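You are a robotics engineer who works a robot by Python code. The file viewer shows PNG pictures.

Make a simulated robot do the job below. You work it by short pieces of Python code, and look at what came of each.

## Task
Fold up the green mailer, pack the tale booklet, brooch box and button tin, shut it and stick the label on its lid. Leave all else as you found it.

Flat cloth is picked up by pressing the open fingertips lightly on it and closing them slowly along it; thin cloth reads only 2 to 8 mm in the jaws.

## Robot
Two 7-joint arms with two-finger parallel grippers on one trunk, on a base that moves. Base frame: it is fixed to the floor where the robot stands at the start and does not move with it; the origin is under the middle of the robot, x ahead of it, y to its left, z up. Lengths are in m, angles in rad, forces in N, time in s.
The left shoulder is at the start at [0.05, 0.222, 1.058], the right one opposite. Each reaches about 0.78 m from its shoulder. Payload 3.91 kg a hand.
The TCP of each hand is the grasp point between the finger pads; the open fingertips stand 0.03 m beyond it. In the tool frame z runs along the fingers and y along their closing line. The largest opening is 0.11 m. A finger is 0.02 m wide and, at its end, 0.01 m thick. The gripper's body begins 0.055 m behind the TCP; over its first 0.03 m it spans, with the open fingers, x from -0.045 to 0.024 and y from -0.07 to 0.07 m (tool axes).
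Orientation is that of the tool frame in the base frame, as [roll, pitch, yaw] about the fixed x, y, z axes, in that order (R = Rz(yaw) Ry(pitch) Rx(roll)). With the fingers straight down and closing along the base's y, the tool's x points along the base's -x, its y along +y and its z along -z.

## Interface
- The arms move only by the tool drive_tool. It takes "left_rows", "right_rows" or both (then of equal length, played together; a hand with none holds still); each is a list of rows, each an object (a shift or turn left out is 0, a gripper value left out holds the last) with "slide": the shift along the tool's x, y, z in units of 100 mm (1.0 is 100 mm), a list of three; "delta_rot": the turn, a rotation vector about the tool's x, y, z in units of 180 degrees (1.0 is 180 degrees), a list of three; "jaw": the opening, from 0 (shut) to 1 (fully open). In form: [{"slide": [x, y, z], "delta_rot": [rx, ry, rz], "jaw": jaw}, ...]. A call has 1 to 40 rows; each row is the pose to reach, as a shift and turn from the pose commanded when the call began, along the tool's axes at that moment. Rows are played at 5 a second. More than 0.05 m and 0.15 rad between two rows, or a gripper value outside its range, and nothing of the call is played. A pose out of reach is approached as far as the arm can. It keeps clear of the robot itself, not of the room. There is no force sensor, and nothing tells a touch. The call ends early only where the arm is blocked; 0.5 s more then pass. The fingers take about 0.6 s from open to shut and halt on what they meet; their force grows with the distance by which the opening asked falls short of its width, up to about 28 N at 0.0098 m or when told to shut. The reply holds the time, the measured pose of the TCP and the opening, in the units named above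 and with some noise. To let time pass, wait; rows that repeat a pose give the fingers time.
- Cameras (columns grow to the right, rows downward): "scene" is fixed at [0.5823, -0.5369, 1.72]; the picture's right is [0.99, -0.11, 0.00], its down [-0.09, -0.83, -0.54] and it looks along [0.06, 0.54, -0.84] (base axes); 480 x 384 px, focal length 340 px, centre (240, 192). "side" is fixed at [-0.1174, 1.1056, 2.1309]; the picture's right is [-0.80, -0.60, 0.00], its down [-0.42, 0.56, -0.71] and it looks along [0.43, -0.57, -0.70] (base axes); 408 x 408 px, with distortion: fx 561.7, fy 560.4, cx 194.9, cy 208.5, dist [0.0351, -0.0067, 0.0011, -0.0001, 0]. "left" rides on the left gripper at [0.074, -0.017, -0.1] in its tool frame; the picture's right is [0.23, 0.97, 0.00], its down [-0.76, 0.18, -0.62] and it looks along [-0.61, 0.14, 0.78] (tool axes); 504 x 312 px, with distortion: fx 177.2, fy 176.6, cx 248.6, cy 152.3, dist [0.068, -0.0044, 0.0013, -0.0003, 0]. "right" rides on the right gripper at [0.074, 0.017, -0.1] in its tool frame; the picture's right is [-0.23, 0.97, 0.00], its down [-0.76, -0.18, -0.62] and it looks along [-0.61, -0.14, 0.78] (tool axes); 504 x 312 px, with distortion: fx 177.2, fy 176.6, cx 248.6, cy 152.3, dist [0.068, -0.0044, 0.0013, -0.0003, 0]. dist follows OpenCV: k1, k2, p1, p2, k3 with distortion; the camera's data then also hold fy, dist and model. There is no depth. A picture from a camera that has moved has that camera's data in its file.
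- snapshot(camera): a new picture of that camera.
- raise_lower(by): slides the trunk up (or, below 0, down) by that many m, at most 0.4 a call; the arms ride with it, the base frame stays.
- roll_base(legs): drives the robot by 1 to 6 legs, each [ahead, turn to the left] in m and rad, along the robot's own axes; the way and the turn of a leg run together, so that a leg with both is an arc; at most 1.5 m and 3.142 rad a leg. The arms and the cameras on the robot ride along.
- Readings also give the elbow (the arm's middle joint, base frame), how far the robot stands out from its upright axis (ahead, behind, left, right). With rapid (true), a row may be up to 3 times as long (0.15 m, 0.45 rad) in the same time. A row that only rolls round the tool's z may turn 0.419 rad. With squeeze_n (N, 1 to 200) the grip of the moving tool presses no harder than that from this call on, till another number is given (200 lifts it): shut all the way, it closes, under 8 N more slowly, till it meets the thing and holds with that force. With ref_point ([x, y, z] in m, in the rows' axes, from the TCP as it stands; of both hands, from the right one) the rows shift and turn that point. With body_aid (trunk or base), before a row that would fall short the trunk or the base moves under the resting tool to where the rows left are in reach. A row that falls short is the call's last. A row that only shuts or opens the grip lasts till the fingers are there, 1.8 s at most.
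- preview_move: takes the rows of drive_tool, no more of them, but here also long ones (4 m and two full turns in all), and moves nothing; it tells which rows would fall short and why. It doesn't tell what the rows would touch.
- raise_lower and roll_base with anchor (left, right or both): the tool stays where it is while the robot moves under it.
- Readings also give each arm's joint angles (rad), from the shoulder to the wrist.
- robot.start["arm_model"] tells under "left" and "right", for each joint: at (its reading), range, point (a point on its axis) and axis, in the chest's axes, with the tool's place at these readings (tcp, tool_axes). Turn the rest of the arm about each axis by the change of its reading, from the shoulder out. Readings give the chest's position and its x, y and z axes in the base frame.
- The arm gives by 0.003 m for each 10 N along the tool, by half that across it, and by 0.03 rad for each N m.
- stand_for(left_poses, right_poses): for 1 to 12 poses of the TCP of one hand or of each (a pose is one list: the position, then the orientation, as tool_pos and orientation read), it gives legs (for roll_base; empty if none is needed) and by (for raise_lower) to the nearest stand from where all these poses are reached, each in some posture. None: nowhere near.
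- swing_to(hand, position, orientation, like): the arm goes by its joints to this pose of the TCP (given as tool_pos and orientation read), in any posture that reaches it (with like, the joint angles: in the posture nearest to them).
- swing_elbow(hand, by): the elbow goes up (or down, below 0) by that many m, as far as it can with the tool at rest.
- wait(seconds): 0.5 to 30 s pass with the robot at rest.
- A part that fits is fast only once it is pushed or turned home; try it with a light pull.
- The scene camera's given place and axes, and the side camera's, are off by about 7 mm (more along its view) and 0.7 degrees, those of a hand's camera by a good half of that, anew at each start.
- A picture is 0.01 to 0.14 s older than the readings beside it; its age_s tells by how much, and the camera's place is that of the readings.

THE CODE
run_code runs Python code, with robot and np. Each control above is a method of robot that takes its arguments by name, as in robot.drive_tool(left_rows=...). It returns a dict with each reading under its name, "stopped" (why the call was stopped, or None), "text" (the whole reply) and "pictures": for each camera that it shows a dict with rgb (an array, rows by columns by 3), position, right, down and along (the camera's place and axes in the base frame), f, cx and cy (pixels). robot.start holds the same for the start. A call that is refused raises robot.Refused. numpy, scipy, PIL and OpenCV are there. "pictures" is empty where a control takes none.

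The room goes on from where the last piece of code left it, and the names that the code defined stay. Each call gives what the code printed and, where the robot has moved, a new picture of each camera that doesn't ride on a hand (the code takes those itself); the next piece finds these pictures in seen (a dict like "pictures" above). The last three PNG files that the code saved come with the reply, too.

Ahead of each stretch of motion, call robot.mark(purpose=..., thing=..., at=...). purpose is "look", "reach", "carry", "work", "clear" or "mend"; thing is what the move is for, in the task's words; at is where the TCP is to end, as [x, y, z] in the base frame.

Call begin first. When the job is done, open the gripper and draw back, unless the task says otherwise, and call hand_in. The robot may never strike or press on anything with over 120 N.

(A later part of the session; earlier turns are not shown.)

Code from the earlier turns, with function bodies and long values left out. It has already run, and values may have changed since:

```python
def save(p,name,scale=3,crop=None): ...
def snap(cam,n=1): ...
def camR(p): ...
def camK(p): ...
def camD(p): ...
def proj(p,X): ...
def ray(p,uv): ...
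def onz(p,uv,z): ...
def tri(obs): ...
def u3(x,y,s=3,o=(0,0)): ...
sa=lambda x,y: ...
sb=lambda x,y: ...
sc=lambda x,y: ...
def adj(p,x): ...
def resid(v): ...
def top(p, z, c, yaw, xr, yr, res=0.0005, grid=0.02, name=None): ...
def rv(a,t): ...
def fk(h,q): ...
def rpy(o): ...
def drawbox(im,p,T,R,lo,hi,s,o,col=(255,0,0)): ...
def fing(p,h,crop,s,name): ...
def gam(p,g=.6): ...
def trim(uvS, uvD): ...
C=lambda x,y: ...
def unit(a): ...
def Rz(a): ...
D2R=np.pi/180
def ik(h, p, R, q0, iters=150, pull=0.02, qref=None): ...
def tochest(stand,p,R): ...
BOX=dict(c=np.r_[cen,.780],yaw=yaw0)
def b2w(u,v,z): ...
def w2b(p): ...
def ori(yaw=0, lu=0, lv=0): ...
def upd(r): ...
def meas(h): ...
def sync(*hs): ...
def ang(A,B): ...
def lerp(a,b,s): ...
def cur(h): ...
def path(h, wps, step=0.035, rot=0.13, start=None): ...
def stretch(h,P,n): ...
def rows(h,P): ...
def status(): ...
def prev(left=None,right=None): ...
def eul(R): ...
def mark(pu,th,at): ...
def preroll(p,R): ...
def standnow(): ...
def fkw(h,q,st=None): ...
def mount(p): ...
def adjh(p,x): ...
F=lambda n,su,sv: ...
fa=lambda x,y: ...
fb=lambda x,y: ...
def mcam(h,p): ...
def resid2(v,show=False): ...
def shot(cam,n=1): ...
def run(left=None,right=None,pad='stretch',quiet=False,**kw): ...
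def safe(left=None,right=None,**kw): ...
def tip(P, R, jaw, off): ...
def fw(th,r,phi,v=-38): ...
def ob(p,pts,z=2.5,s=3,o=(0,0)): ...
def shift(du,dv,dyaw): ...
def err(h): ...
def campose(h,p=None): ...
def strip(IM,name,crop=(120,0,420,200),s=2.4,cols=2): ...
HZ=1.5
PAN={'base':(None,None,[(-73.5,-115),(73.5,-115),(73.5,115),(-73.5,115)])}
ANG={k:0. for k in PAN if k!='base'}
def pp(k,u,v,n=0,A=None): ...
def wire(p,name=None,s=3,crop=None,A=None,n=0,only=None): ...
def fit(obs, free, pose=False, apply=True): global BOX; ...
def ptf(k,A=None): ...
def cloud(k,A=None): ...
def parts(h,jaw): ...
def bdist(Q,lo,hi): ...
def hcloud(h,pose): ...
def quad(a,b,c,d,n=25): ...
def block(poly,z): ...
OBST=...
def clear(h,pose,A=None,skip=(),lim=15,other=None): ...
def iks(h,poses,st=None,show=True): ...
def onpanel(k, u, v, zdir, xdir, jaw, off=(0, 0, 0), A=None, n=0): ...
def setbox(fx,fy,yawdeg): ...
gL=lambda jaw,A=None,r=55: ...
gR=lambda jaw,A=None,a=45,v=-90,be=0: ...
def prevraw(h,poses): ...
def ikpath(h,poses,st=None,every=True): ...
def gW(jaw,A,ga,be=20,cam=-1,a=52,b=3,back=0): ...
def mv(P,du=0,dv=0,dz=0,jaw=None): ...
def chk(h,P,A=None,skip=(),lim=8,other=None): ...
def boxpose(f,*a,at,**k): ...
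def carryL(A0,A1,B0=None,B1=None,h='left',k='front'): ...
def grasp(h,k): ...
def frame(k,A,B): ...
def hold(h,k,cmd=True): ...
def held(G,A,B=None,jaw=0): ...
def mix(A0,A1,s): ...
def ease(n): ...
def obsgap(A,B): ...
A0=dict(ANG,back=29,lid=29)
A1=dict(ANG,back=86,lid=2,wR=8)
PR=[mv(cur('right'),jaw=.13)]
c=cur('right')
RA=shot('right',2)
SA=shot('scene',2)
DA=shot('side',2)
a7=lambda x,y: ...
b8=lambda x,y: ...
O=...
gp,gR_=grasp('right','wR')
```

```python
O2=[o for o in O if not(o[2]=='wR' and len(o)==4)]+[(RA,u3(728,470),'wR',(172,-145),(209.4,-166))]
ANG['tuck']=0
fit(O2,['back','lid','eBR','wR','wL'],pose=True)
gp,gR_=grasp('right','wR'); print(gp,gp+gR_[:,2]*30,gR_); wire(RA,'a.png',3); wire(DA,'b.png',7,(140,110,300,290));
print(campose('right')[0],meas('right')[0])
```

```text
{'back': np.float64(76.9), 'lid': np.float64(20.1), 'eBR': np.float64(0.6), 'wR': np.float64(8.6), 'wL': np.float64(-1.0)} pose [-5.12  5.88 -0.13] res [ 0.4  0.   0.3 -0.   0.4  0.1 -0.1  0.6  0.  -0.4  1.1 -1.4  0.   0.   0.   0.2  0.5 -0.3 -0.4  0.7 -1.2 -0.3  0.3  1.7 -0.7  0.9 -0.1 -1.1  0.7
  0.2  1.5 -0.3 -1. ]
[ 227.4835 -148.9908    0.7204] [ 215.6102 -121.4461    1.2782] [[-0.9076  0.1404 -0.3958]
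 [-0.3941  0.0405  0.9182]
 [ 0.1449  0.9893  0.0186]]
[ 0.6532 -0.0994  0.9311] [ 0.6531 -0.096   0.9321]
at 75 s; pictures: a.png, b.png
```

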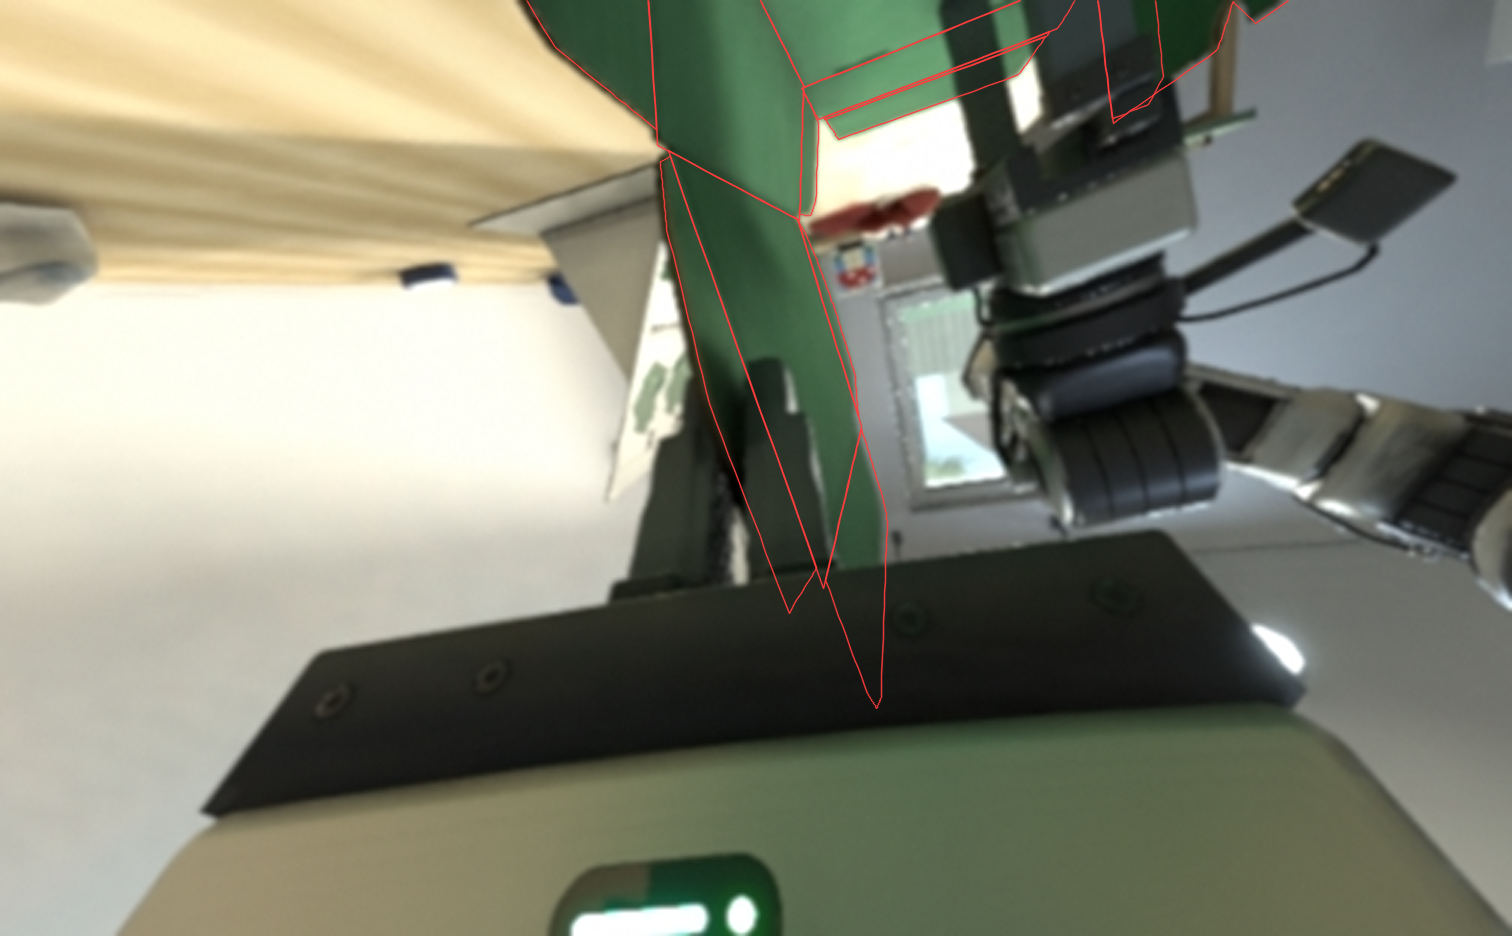

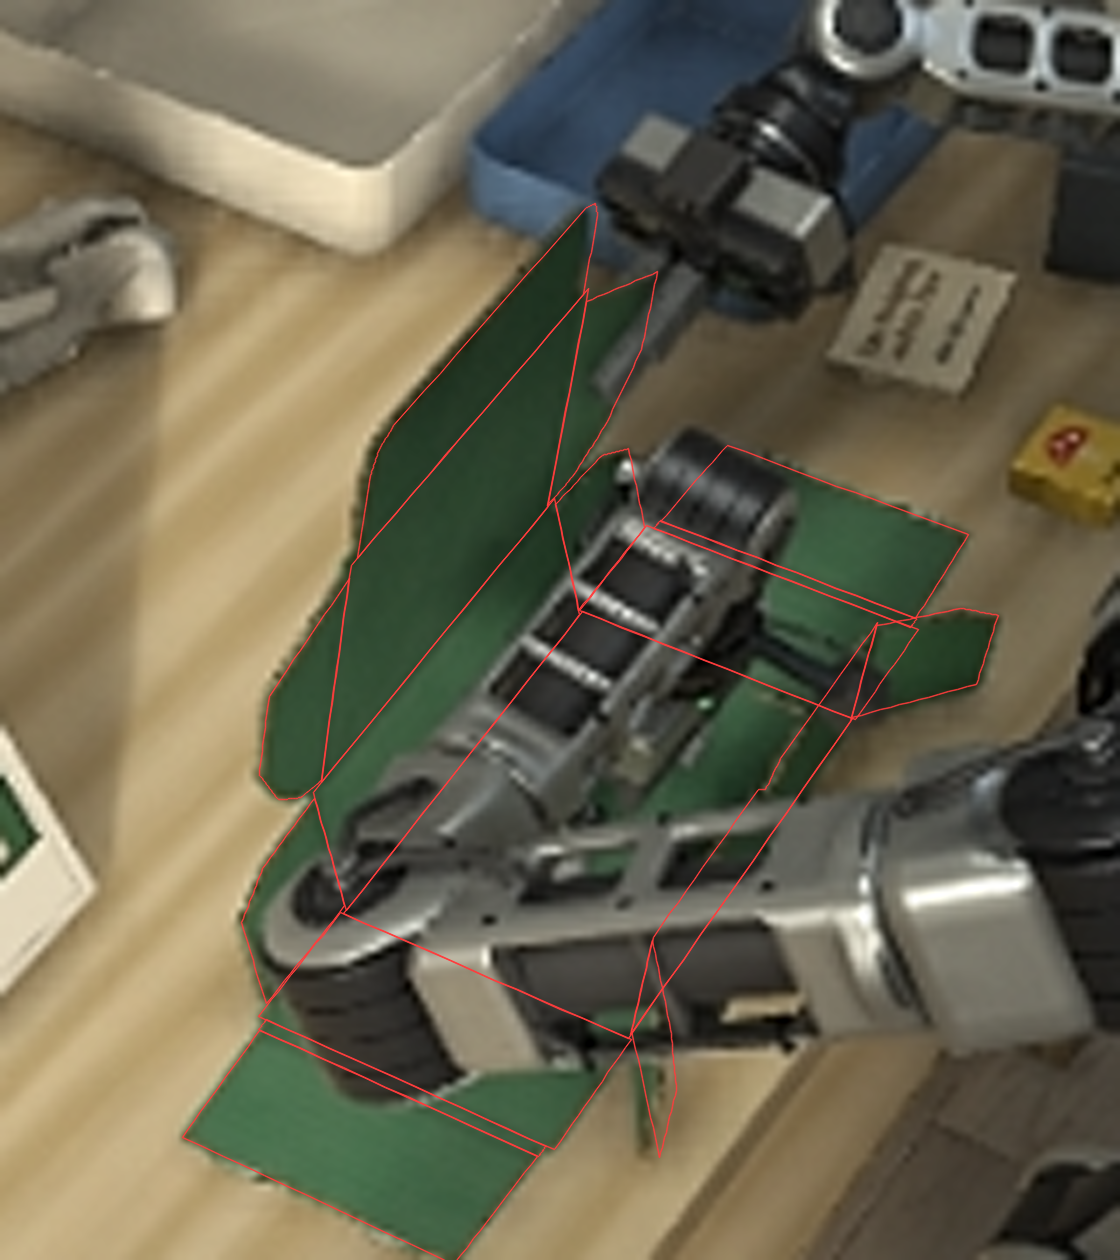

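```python
def about(P,pt,ax,deg):
    o=b2w(*pt); M=rv(Rz(BOX['yaw'])@unit(ax),deg*D2R); return (o+M@(P[0]-o),M@P[1],P[2])
GRh=hold('right','wR'); A0=dict(ANG); th0=ANG['back']
def rfold(th,dr,ga):
    A=dict(A0,back=th,wR=ga); P=held(GRh,A); d=unit((w2b(P[0])-[73.5,0,1.5])*[1,0,1]); return mv(P,*(-dr*d)),A
cL=cur('left'); tipL=w2b(meas('left')[0]+meas('left')[1]@[.0095,0,.03]); print(tipL)
PR=[];PL=[]
for s in ease(7):
    P,A=rfold(th0+(106-th0)*s,2.5*s,8.6-5*s); PR.append(P)
    q=about(mv(cL,0,0,4),tipL,(0,-1,0),14*s); PL.append(mv(q,0,0,-4.5))
    print(round(A['back']),clear('left',PL[-1],A,('base',),12,P),clear('right',P,A,('wR','lid'),12))
t=prev(PL,PR); print(PL[-1][1][:,2]@Rz(BOX['yaw']))
```

```text
[-21.3416   8.3362   2.4606]
80 ['table -2'] []
84 ['table -3'] []
89 ['table -3'] []
94 ['table -3'] []
99 ['table -3'] []
103 ['body/front 9', 'wrist/tuck 7', 'table -3'] []
106 ['body/front 7', 'wrist/tuck -1', 'table -4'] []
every row is in reach
[ 0.3906 -0.007  -0.9205]
at 75 s; pictures: scene, side
```

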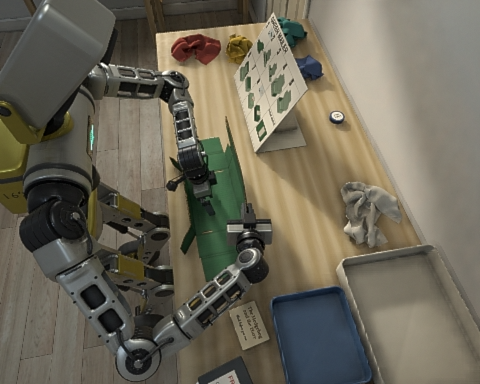

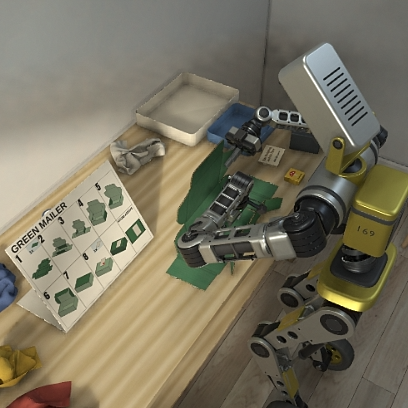

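```python
mark('work','green mailer back wall',PR[-1][0])
run(PL,PR); ANG.update(A)
RA=shot('right',1); SA=shot('scene',2); DA=shot('side',2); wire(RA,'a.png',3); wire(SA,'b.png',7,(130,90,330,300)); wire(DA,'c.png',7,(140,110,300,290));
```

```text
left box [-24.5   9.   34.9] err [2.  1.6 6.2] rot [-0.7 -0.8  0.5] w 0.1087 q [ 1.08  0.31 -1.67  2.02  0.63 -1.63  1.71]
right box [   4.1 -150.6  137.4] err [ 1.  -3.6  5.6] rot [ 0.3 -1.7 -1.2] w 0.0028 q [ 0.05  1.   -0.33  2.04  2.04 -0.8  -1.73]
t 77.1 base [0.1924, 0.0076, 0.097] chest [0.1908, 0.0095, 1.1395]
at 77 s; pictures: scene, side, a.png, b.png, c.png
```

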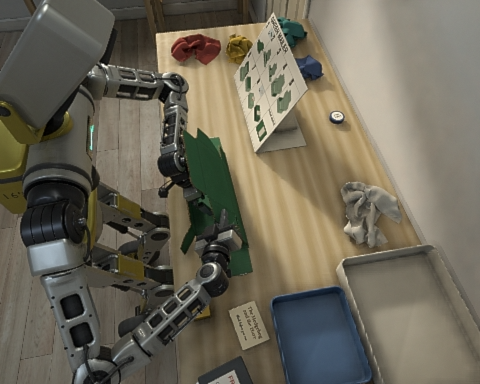

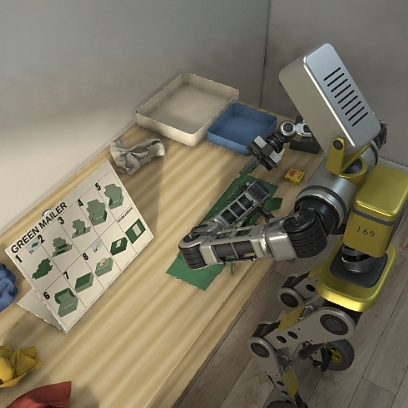

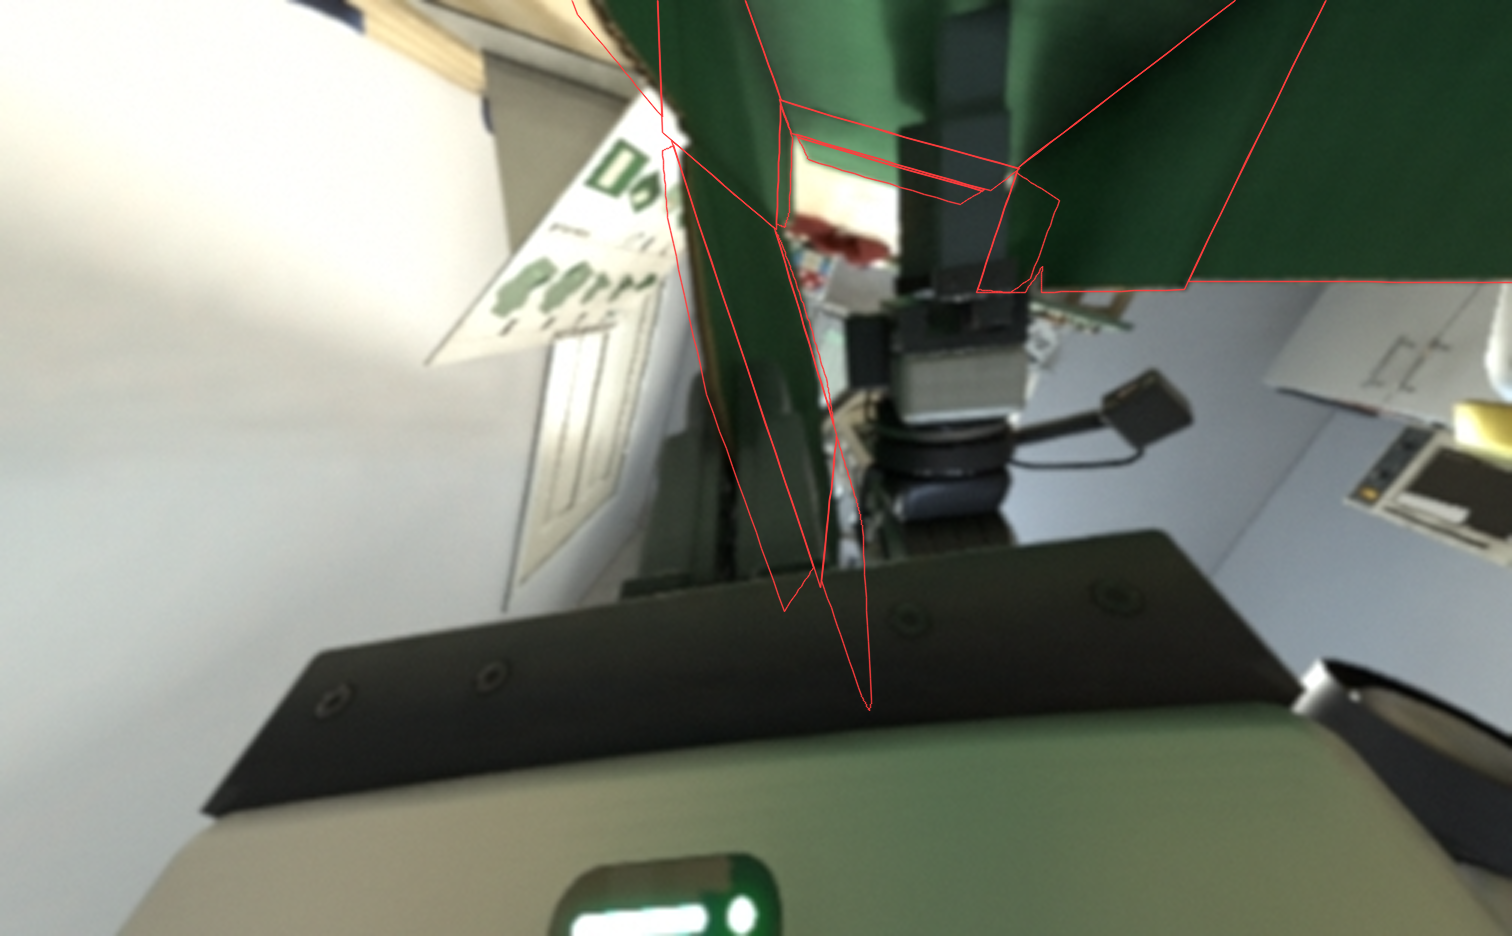

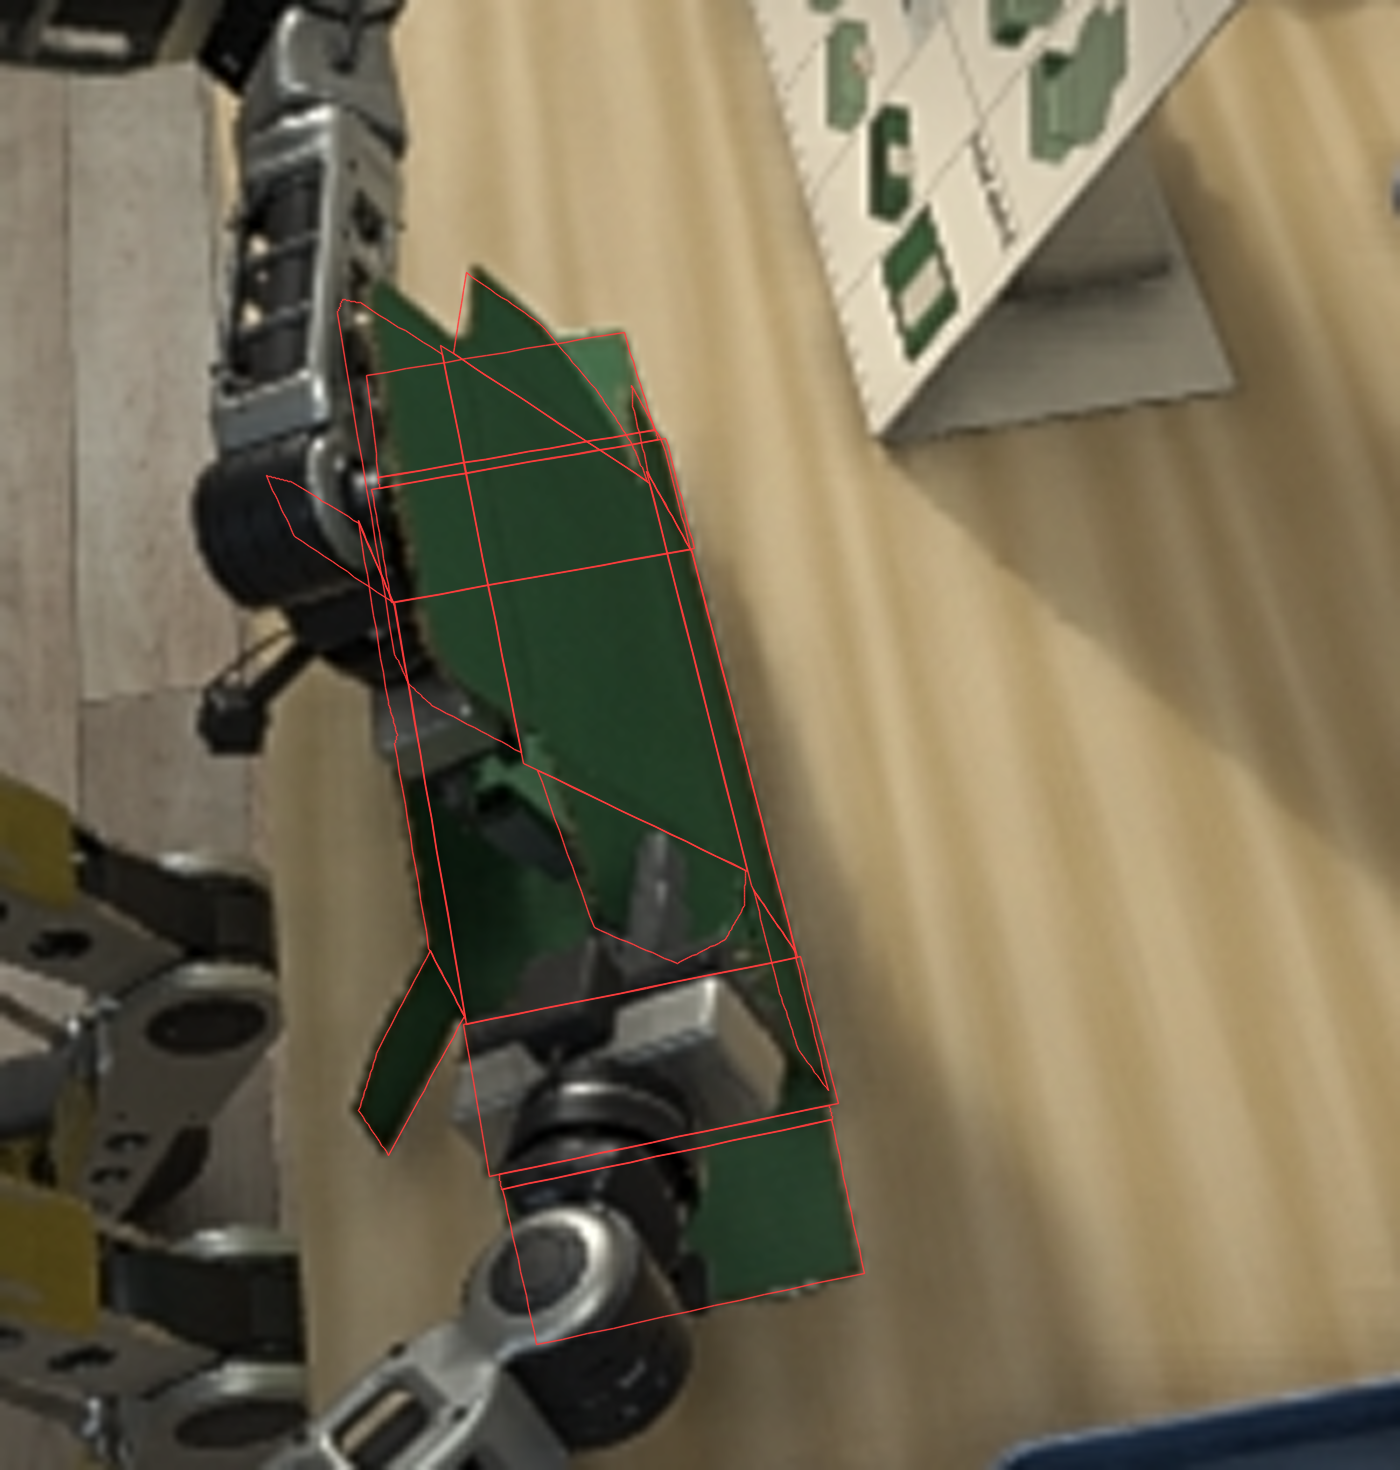

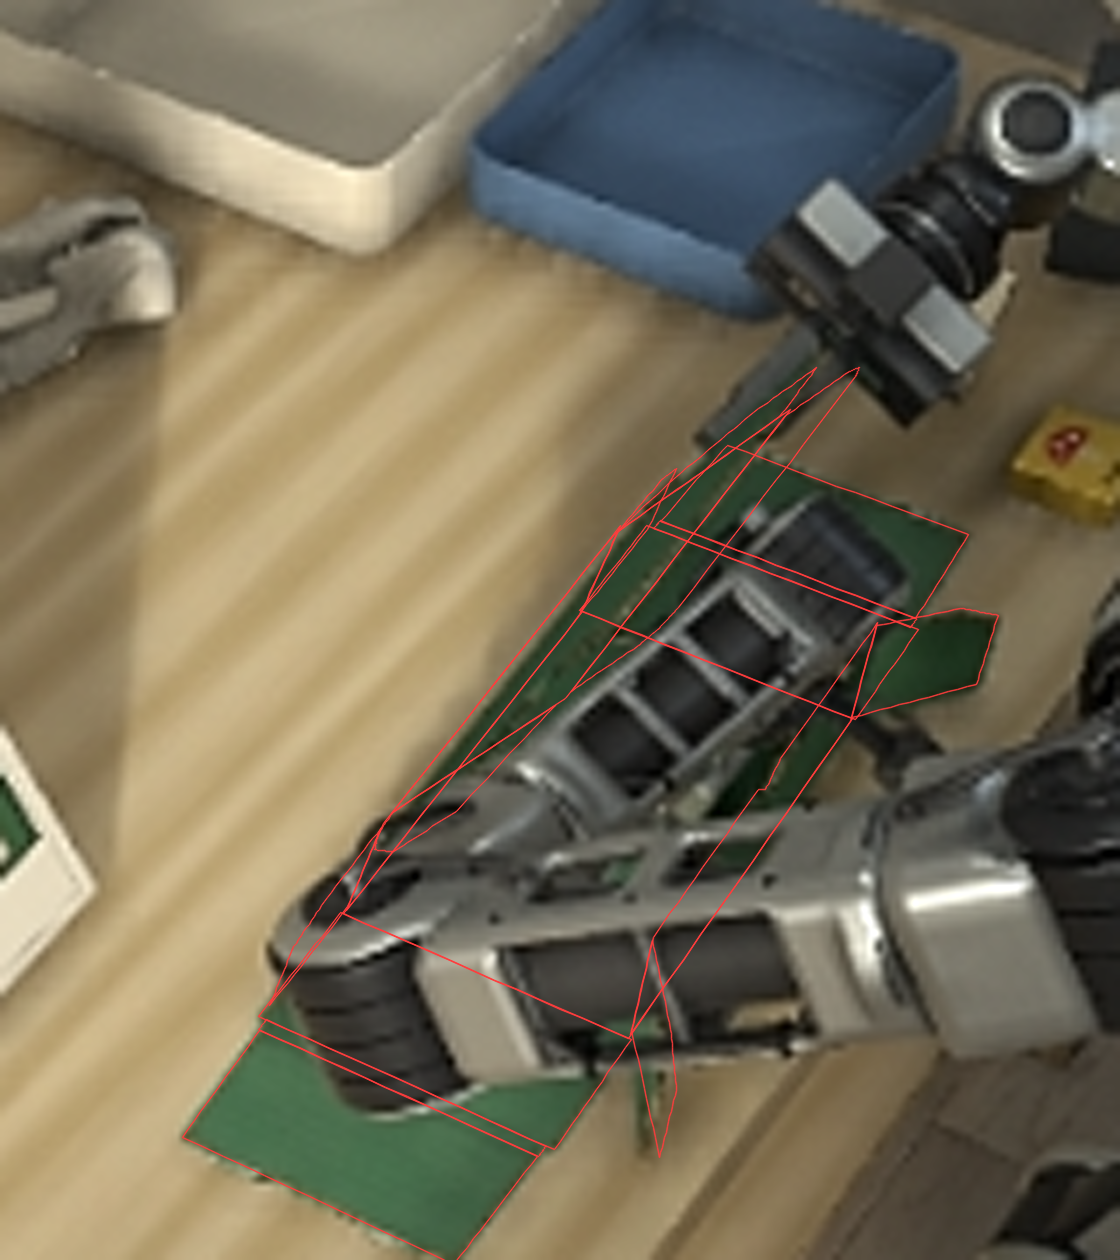

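```python
cL=cur('left')
OUT=(b2w(-15,275,75),ori(0,12),0)
PL=path('left',[mv(cL,-3,2,19,.85)+(.009,),mv(cL,-5,110,22,.4),mv(cL,-2,215,26,.1),OUT],step=.04)
chk('left',PL,dict(ANG,lid=17),lim=6)
mark('clear','green mailer base',OUT[0])
safe(PL)
RA=shot('right',1); SA=shot('scene',2); DA=shot('side',2); wire(RA,'a.png',2); wire(SA,'b.png',7,(130,90,330,300)); wire(DA,'c.png',7,(140,110,300,290));
```

```text
left 0 ['f+/base 5', 'f-/base 5', 'table 5']
left 1 ['wrist/tuck 6']
left 2 ['wrist/tuck 6']
left box [-15.3 272.7  75.5] err [-0.3 -2.3  0.5] rot [0.1 0.1 0.1] w 0.0 q [ 1.24  1.27 -1.6   2.26  1.08 -1.27  1.09]
right box [   3.1 -149.8  137.7] err [-0.  -2.8  5.9] rot [ 0.5 -1.5 -0.9] w 0.0028 q [ 0.05  0.99 -0.34  2.04  2.04 -0.8  -1.73]
t 79.4 base [0.1923, 0.0076, 0.097] chest [0.1911, 0.0093, 1.1391]
at 79 s; pictures: scene, side, a.png, b.png, c.png
```

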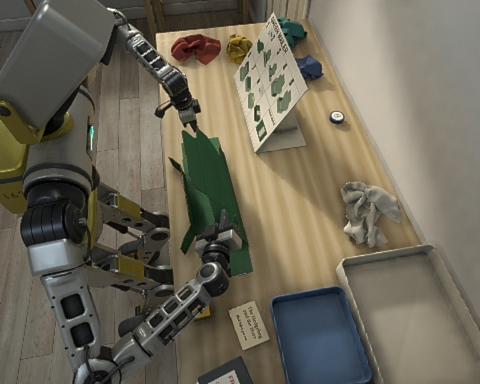

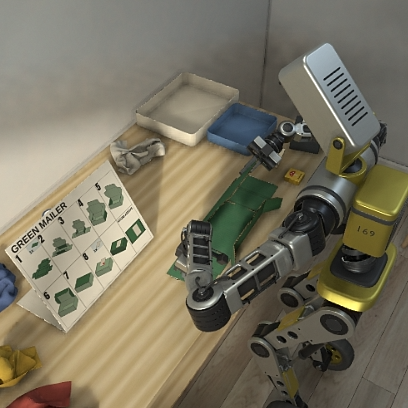

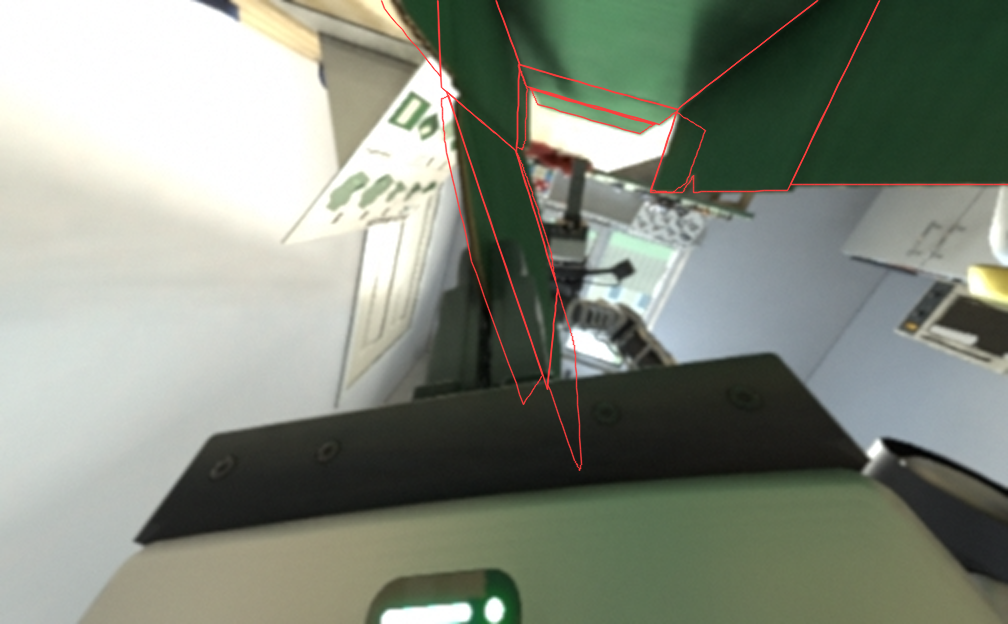

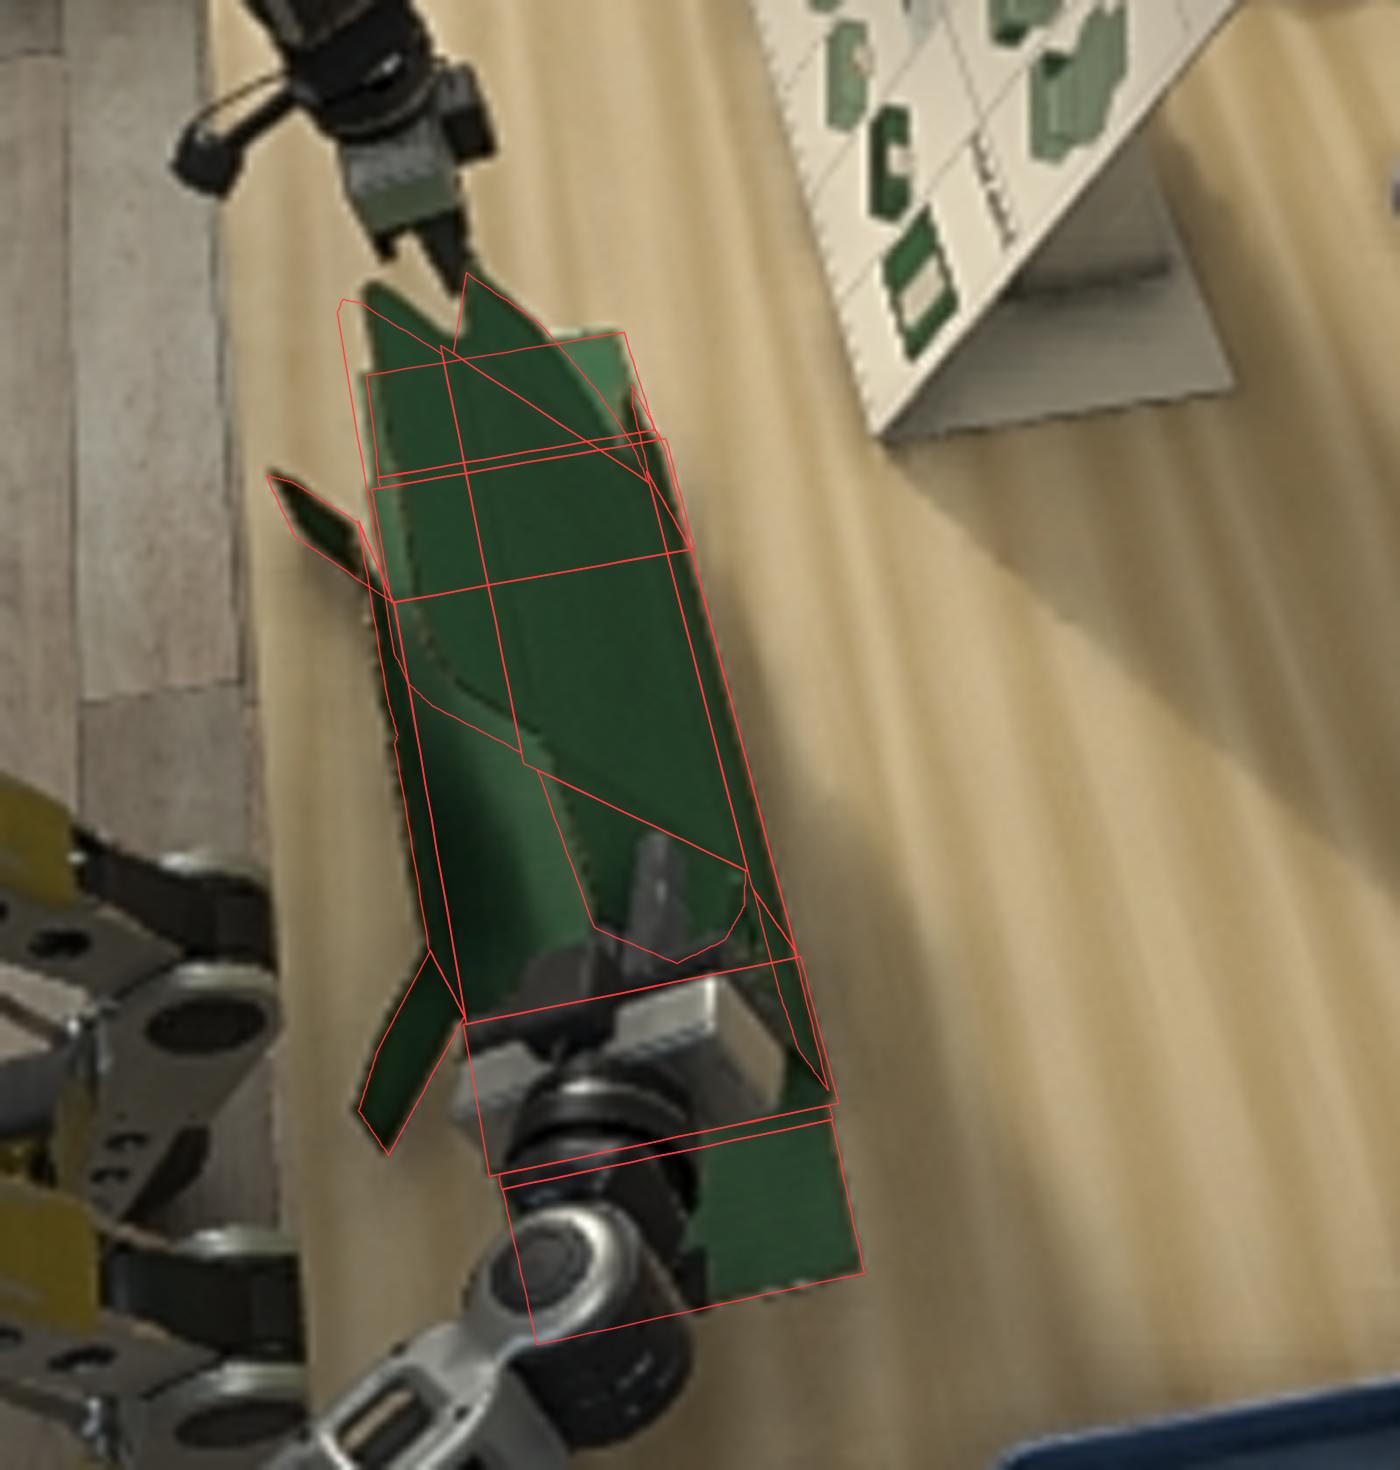

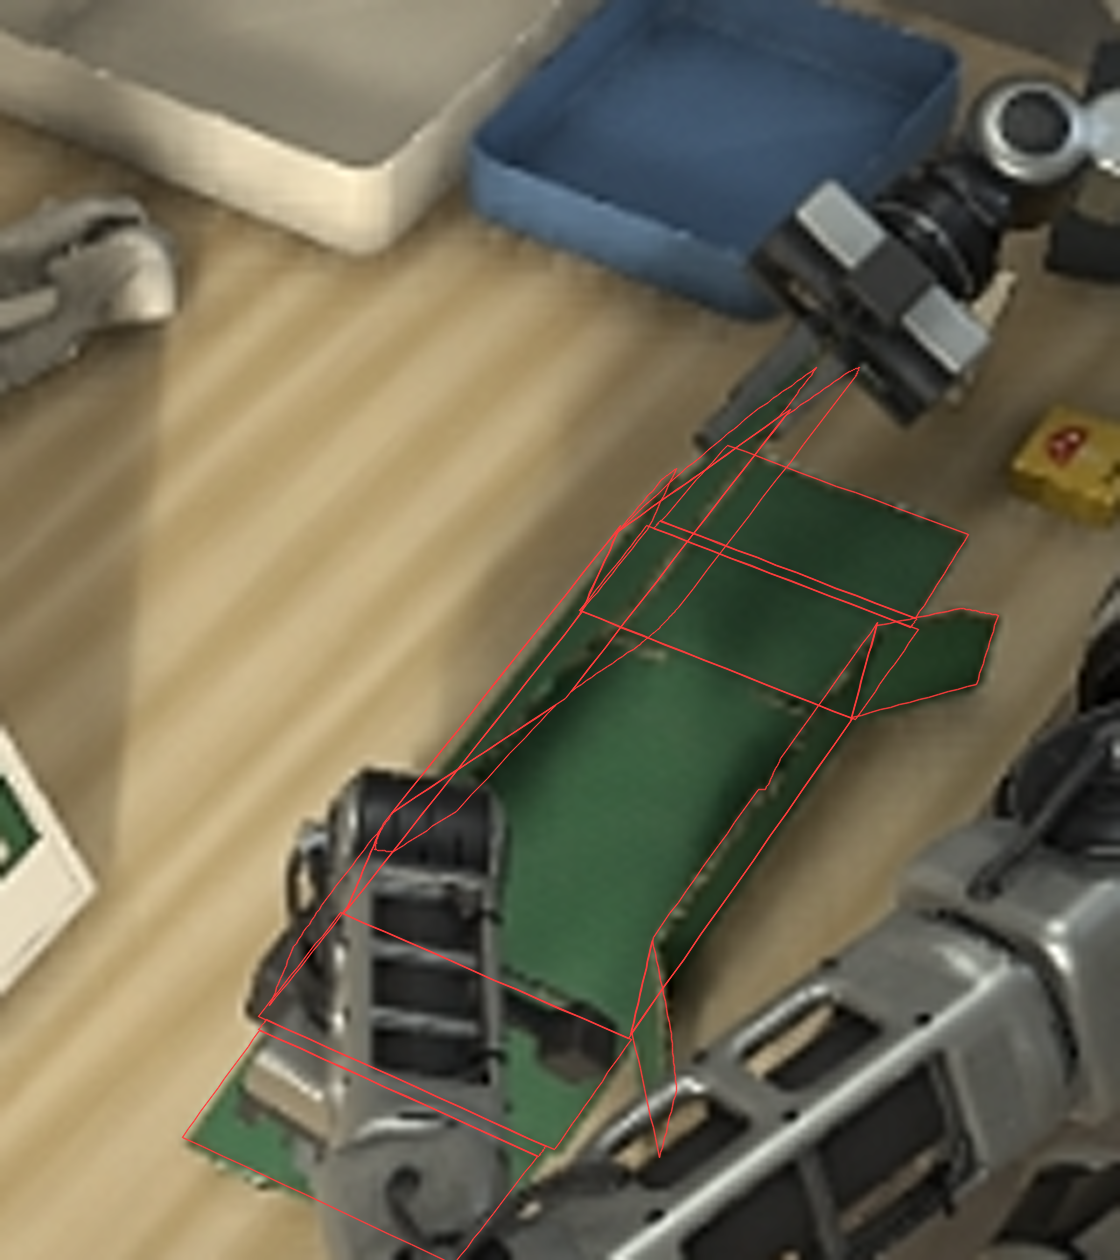

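```python
import inspect
status()
for cam in ['scene','side','left','right']:
    globals()['P_'+cam]=shot(cam,4)
save(P_scene,'a',3,(100,40,380,260))
save(P_side,'b',3,(60,120,340,360))
save(P_left,'c',2)
print(ANG,BOX)
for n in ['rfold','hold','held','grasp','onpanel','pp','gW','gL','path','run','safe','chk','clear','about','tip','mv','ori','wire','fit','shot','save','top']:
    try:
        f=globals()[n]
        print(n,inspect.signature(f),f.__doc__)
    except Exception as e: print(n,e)
```

```text
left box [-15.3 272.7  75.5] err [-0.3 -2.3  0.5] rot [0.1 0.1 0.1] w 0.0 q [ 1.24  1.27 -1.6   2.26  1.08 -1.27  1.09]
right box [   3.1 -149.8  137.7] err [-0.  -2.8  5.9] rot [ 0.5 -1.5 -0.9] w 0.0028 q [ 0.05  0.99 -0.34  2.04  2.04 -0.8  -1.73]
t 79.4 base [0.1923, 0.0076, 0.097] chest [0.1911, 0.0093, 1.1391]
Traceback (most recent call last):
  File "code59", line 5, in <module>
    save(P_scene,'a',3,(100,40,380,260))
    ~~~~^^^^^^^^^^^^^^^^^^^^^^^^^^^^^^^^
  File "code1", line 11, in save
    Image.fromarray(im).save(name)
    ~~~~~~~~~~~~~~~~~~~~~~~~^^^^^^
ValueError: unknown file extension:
at 79 s; pictures: none, as the robot has not moved
```

```python
save(P_scene,'a.png',3,(100,40,380,260))
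save(P_side,'b.png',3,(60,120,340,360))
save(P_left,'c.png',2)
print(ANG,BOX)
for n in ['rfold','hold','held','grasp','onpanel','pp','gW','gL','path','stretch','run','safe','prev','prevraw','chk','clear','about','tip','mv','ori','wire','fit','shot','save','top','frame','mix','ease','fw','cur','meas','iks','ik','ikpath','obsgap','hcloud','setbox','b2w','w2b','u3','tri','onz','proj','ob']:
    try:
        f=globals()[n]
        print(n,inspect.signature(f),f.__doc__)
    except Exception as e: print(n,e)
print(PAN)
print(OBST)
```

```text
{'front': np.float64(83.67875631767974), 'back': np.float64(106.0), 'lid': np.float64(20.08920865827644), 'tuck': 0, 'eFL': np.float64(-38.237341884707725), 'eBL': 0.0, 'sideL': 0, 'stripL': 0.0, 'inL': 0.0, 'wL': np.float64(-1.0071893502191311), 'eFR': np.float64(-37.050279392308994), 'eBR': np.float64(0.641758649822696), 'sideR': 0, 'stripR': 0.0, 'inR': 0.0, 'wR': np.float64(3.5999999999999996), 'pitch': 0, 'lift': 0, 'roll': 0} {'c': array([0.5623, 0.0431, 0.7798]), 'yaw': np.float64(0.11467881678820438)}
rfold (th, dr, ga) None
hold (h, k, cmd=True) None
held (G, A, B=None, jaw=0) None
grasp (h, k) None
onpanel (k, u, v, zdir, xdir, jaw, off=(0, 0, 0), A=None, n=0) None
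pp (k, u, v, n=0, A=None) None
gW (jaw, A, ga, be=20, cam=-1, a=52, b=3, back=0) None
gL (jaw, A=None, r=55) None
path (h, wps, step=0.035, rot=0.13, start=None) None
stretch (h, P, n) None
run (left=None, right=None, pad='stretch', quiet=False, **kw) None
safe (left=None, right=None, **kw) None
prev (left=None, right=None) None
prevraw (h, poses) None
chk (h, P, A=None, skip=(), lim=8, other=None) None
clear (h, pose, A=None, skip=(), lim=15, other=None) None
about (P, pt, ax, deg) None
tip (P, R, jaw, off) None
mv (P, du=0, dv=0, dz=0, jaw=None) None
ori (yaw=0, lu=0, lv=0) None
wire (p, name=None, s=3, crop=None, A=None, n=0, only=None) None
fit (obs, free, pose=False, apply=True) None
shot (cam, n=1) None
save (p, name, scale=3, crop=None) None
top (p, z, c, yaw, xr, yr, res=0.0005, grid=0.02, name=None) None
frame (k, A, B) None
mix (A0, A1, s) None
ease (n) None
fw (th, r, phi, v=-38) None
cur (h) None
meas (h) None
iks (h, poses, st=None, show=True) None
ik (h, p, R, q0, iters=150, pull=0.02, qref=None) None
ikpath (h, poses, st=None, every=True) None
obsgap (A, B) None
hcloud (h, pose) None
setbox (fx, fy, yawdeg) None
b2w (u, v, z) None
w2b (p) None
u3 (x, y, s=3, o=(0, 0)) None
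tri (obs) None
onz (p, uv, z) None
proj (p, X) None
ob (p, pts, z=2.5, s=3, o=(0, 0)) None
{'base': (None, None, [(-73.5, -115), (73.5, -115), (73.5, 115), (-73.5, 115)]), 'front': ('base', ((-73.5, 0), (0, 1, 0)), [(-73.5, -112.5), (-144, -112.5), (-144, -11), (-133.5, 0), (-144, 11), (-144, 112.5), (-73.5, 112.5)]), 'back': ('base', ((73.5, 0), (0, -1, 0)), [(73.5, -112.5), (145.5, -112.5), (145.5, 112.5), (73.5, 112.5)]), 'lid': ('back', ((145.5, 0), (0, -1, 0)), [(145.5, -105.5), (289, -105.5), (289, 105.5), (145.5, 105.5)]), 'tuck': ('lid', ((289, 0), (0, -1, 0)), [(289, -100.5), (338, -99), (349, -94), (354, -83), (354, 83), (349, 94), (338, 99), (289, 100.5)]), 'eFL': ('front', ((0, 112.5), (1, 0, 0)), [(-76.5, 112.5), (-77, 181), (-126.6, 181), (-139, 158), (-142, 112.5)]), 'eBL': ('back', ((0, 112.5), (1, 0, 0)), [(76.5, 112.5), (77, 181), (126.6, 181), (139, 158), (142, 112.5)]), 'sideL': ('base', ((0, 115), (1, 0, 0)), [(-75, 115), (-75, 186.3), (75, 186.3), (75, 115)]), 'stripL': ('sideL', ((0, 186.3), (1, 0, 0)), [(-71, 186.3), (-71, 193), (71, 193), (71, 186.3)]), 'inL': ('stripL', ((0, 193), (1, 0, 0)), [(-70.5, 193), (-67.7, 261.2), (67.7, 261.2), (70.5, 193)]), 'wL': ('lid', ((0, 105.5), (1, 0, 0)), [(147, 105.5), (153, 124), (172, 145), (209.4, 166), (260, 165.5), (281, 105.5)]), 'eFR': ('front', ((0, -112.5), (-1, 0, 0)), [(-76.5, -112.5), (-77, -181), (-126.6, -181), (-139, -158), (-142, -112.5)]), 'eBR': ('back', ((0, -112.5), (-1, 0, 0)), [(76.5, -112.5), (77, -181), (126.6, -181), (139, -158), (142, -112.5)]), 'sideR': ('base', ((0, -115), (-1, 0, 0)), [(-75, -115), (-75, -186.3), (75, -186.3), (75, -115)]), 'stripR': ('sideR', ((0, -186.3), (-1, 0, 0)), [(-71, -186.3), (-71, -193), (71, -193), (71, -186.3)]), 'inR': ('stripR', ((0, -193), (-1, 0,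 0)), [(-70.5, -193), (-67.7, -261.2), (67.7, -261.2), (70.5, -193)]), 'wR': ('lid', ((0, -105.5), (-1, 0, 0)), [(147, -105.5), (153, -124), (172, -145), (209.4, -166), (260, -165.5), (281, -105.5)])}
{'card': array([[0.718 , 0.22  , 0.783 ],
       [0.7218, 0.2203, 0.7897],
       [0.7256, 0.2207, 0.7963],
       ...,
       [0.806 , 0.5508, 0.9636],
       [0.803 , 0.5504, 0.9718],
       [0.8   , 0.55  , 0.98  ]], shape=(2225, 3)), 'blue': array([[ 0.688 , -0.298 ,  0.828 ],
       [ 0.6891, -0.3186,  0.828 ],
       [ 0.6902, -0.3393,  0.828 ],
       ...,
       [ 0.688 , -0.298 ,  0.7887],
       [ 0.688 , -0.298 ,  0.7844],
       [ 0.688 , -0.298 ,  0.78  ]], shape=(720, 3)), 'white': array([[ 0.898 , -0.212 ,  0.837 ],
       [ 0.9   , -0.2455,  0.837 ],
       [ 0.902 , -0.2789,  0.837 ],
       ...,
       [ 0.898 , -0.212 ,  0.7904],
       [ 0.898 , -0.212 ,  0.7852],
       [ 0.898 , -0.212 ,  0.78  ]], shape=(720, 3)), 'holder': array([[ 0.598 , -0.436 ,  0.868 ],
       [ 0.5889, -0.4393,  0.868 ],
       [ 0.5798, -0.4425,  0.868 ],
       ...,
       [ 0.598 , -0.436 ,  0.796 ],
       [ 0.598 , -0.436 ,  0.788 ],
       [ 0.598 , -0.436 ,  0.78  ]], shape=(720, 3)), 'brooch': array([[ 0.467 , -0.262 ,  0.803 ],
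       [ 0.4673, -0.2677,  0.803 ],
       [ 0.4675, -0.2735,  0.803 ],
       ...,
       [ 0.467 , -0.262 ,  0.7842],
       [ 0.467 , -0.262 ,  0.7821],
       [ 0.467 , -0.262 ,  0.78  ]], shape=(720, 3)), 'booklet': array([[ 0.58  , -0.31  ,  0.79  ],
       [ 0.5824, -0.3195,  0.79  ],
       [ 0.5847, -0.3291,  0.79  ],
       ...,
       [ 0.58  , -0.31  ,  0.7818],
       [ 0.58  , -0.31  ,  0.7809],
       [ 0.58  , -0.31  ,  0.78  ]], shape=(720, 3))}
at 79 s; pictures: a.png, b.png, c.png
```

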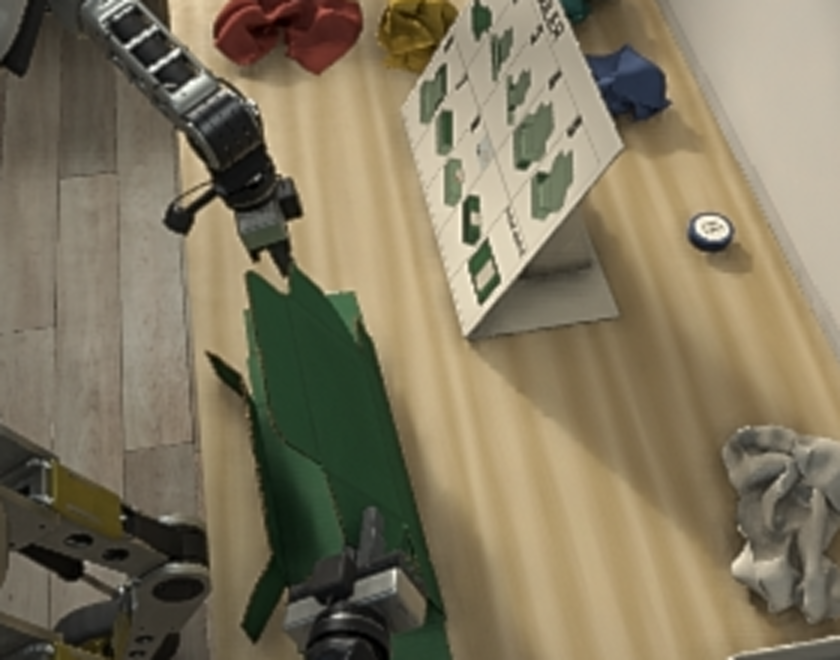

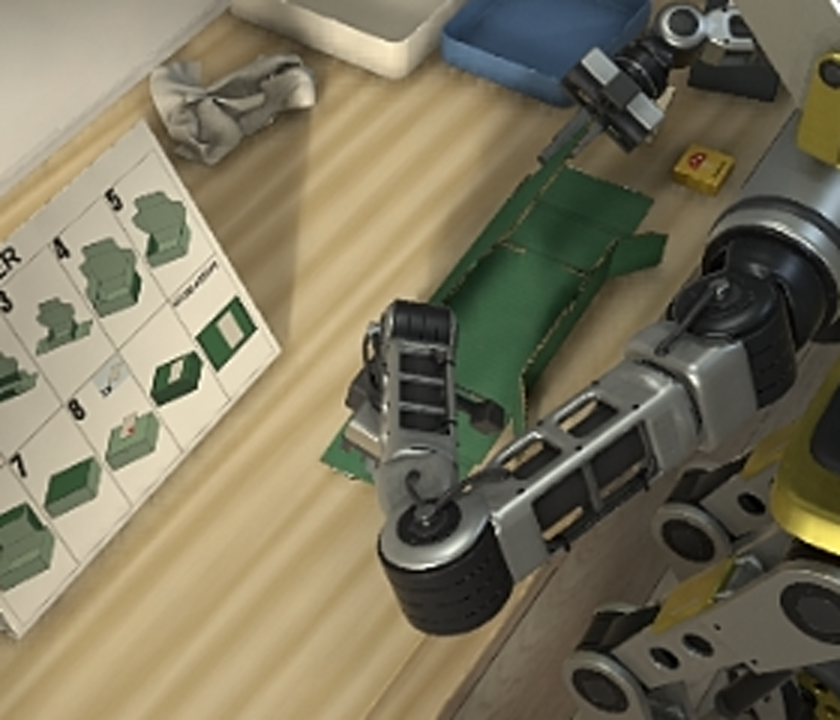

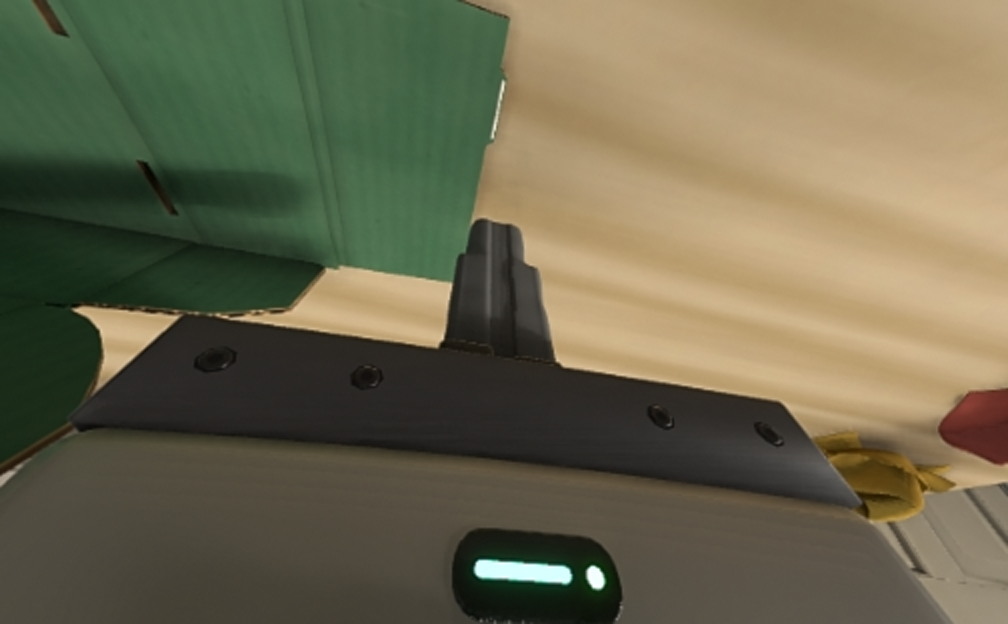

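```python
print(A0,GRh,HZ)
wire(P_scene,'a.png',4,(130,90,300,280))
wire(P_left,'b.png',2)
wire(P_right,'c.png',2)
```

```text
{'front': np.float64(83.67875631767974), 'back': np.float64(76.85449970332424), 'lid': np.float64(20.08920865827644), 'tuck': 0, 'eFL': np.float64(-38.237341884707725), 'eBL': 0.0, 'sideL': 0, 'stripL': 0.0, 'inL': 0.0, 'wL': np.float64(-1.0071893502191311), 'eFR': np.float64(-37.050279392308994), 'eBR': np.float64(0.641758649822696), 'sideR': 0, 'stripR': 0.0, 'inR': 0.0, 'wR': np.float64(8.626888163047987), 'pitch': 0, 'lift': 0, 'roll': 0} ('wR', array([ 0.2271, -0.1472,  0.0034]), array([[-0.9063,  0.1533, -0.3938],
       [-0.395 ,  0.0239,  0.9184],
       [ 0.1502,  0.9879,  0.0389]])) 1.5
at 79 s; pictures: a.png, b.png, c.png
```

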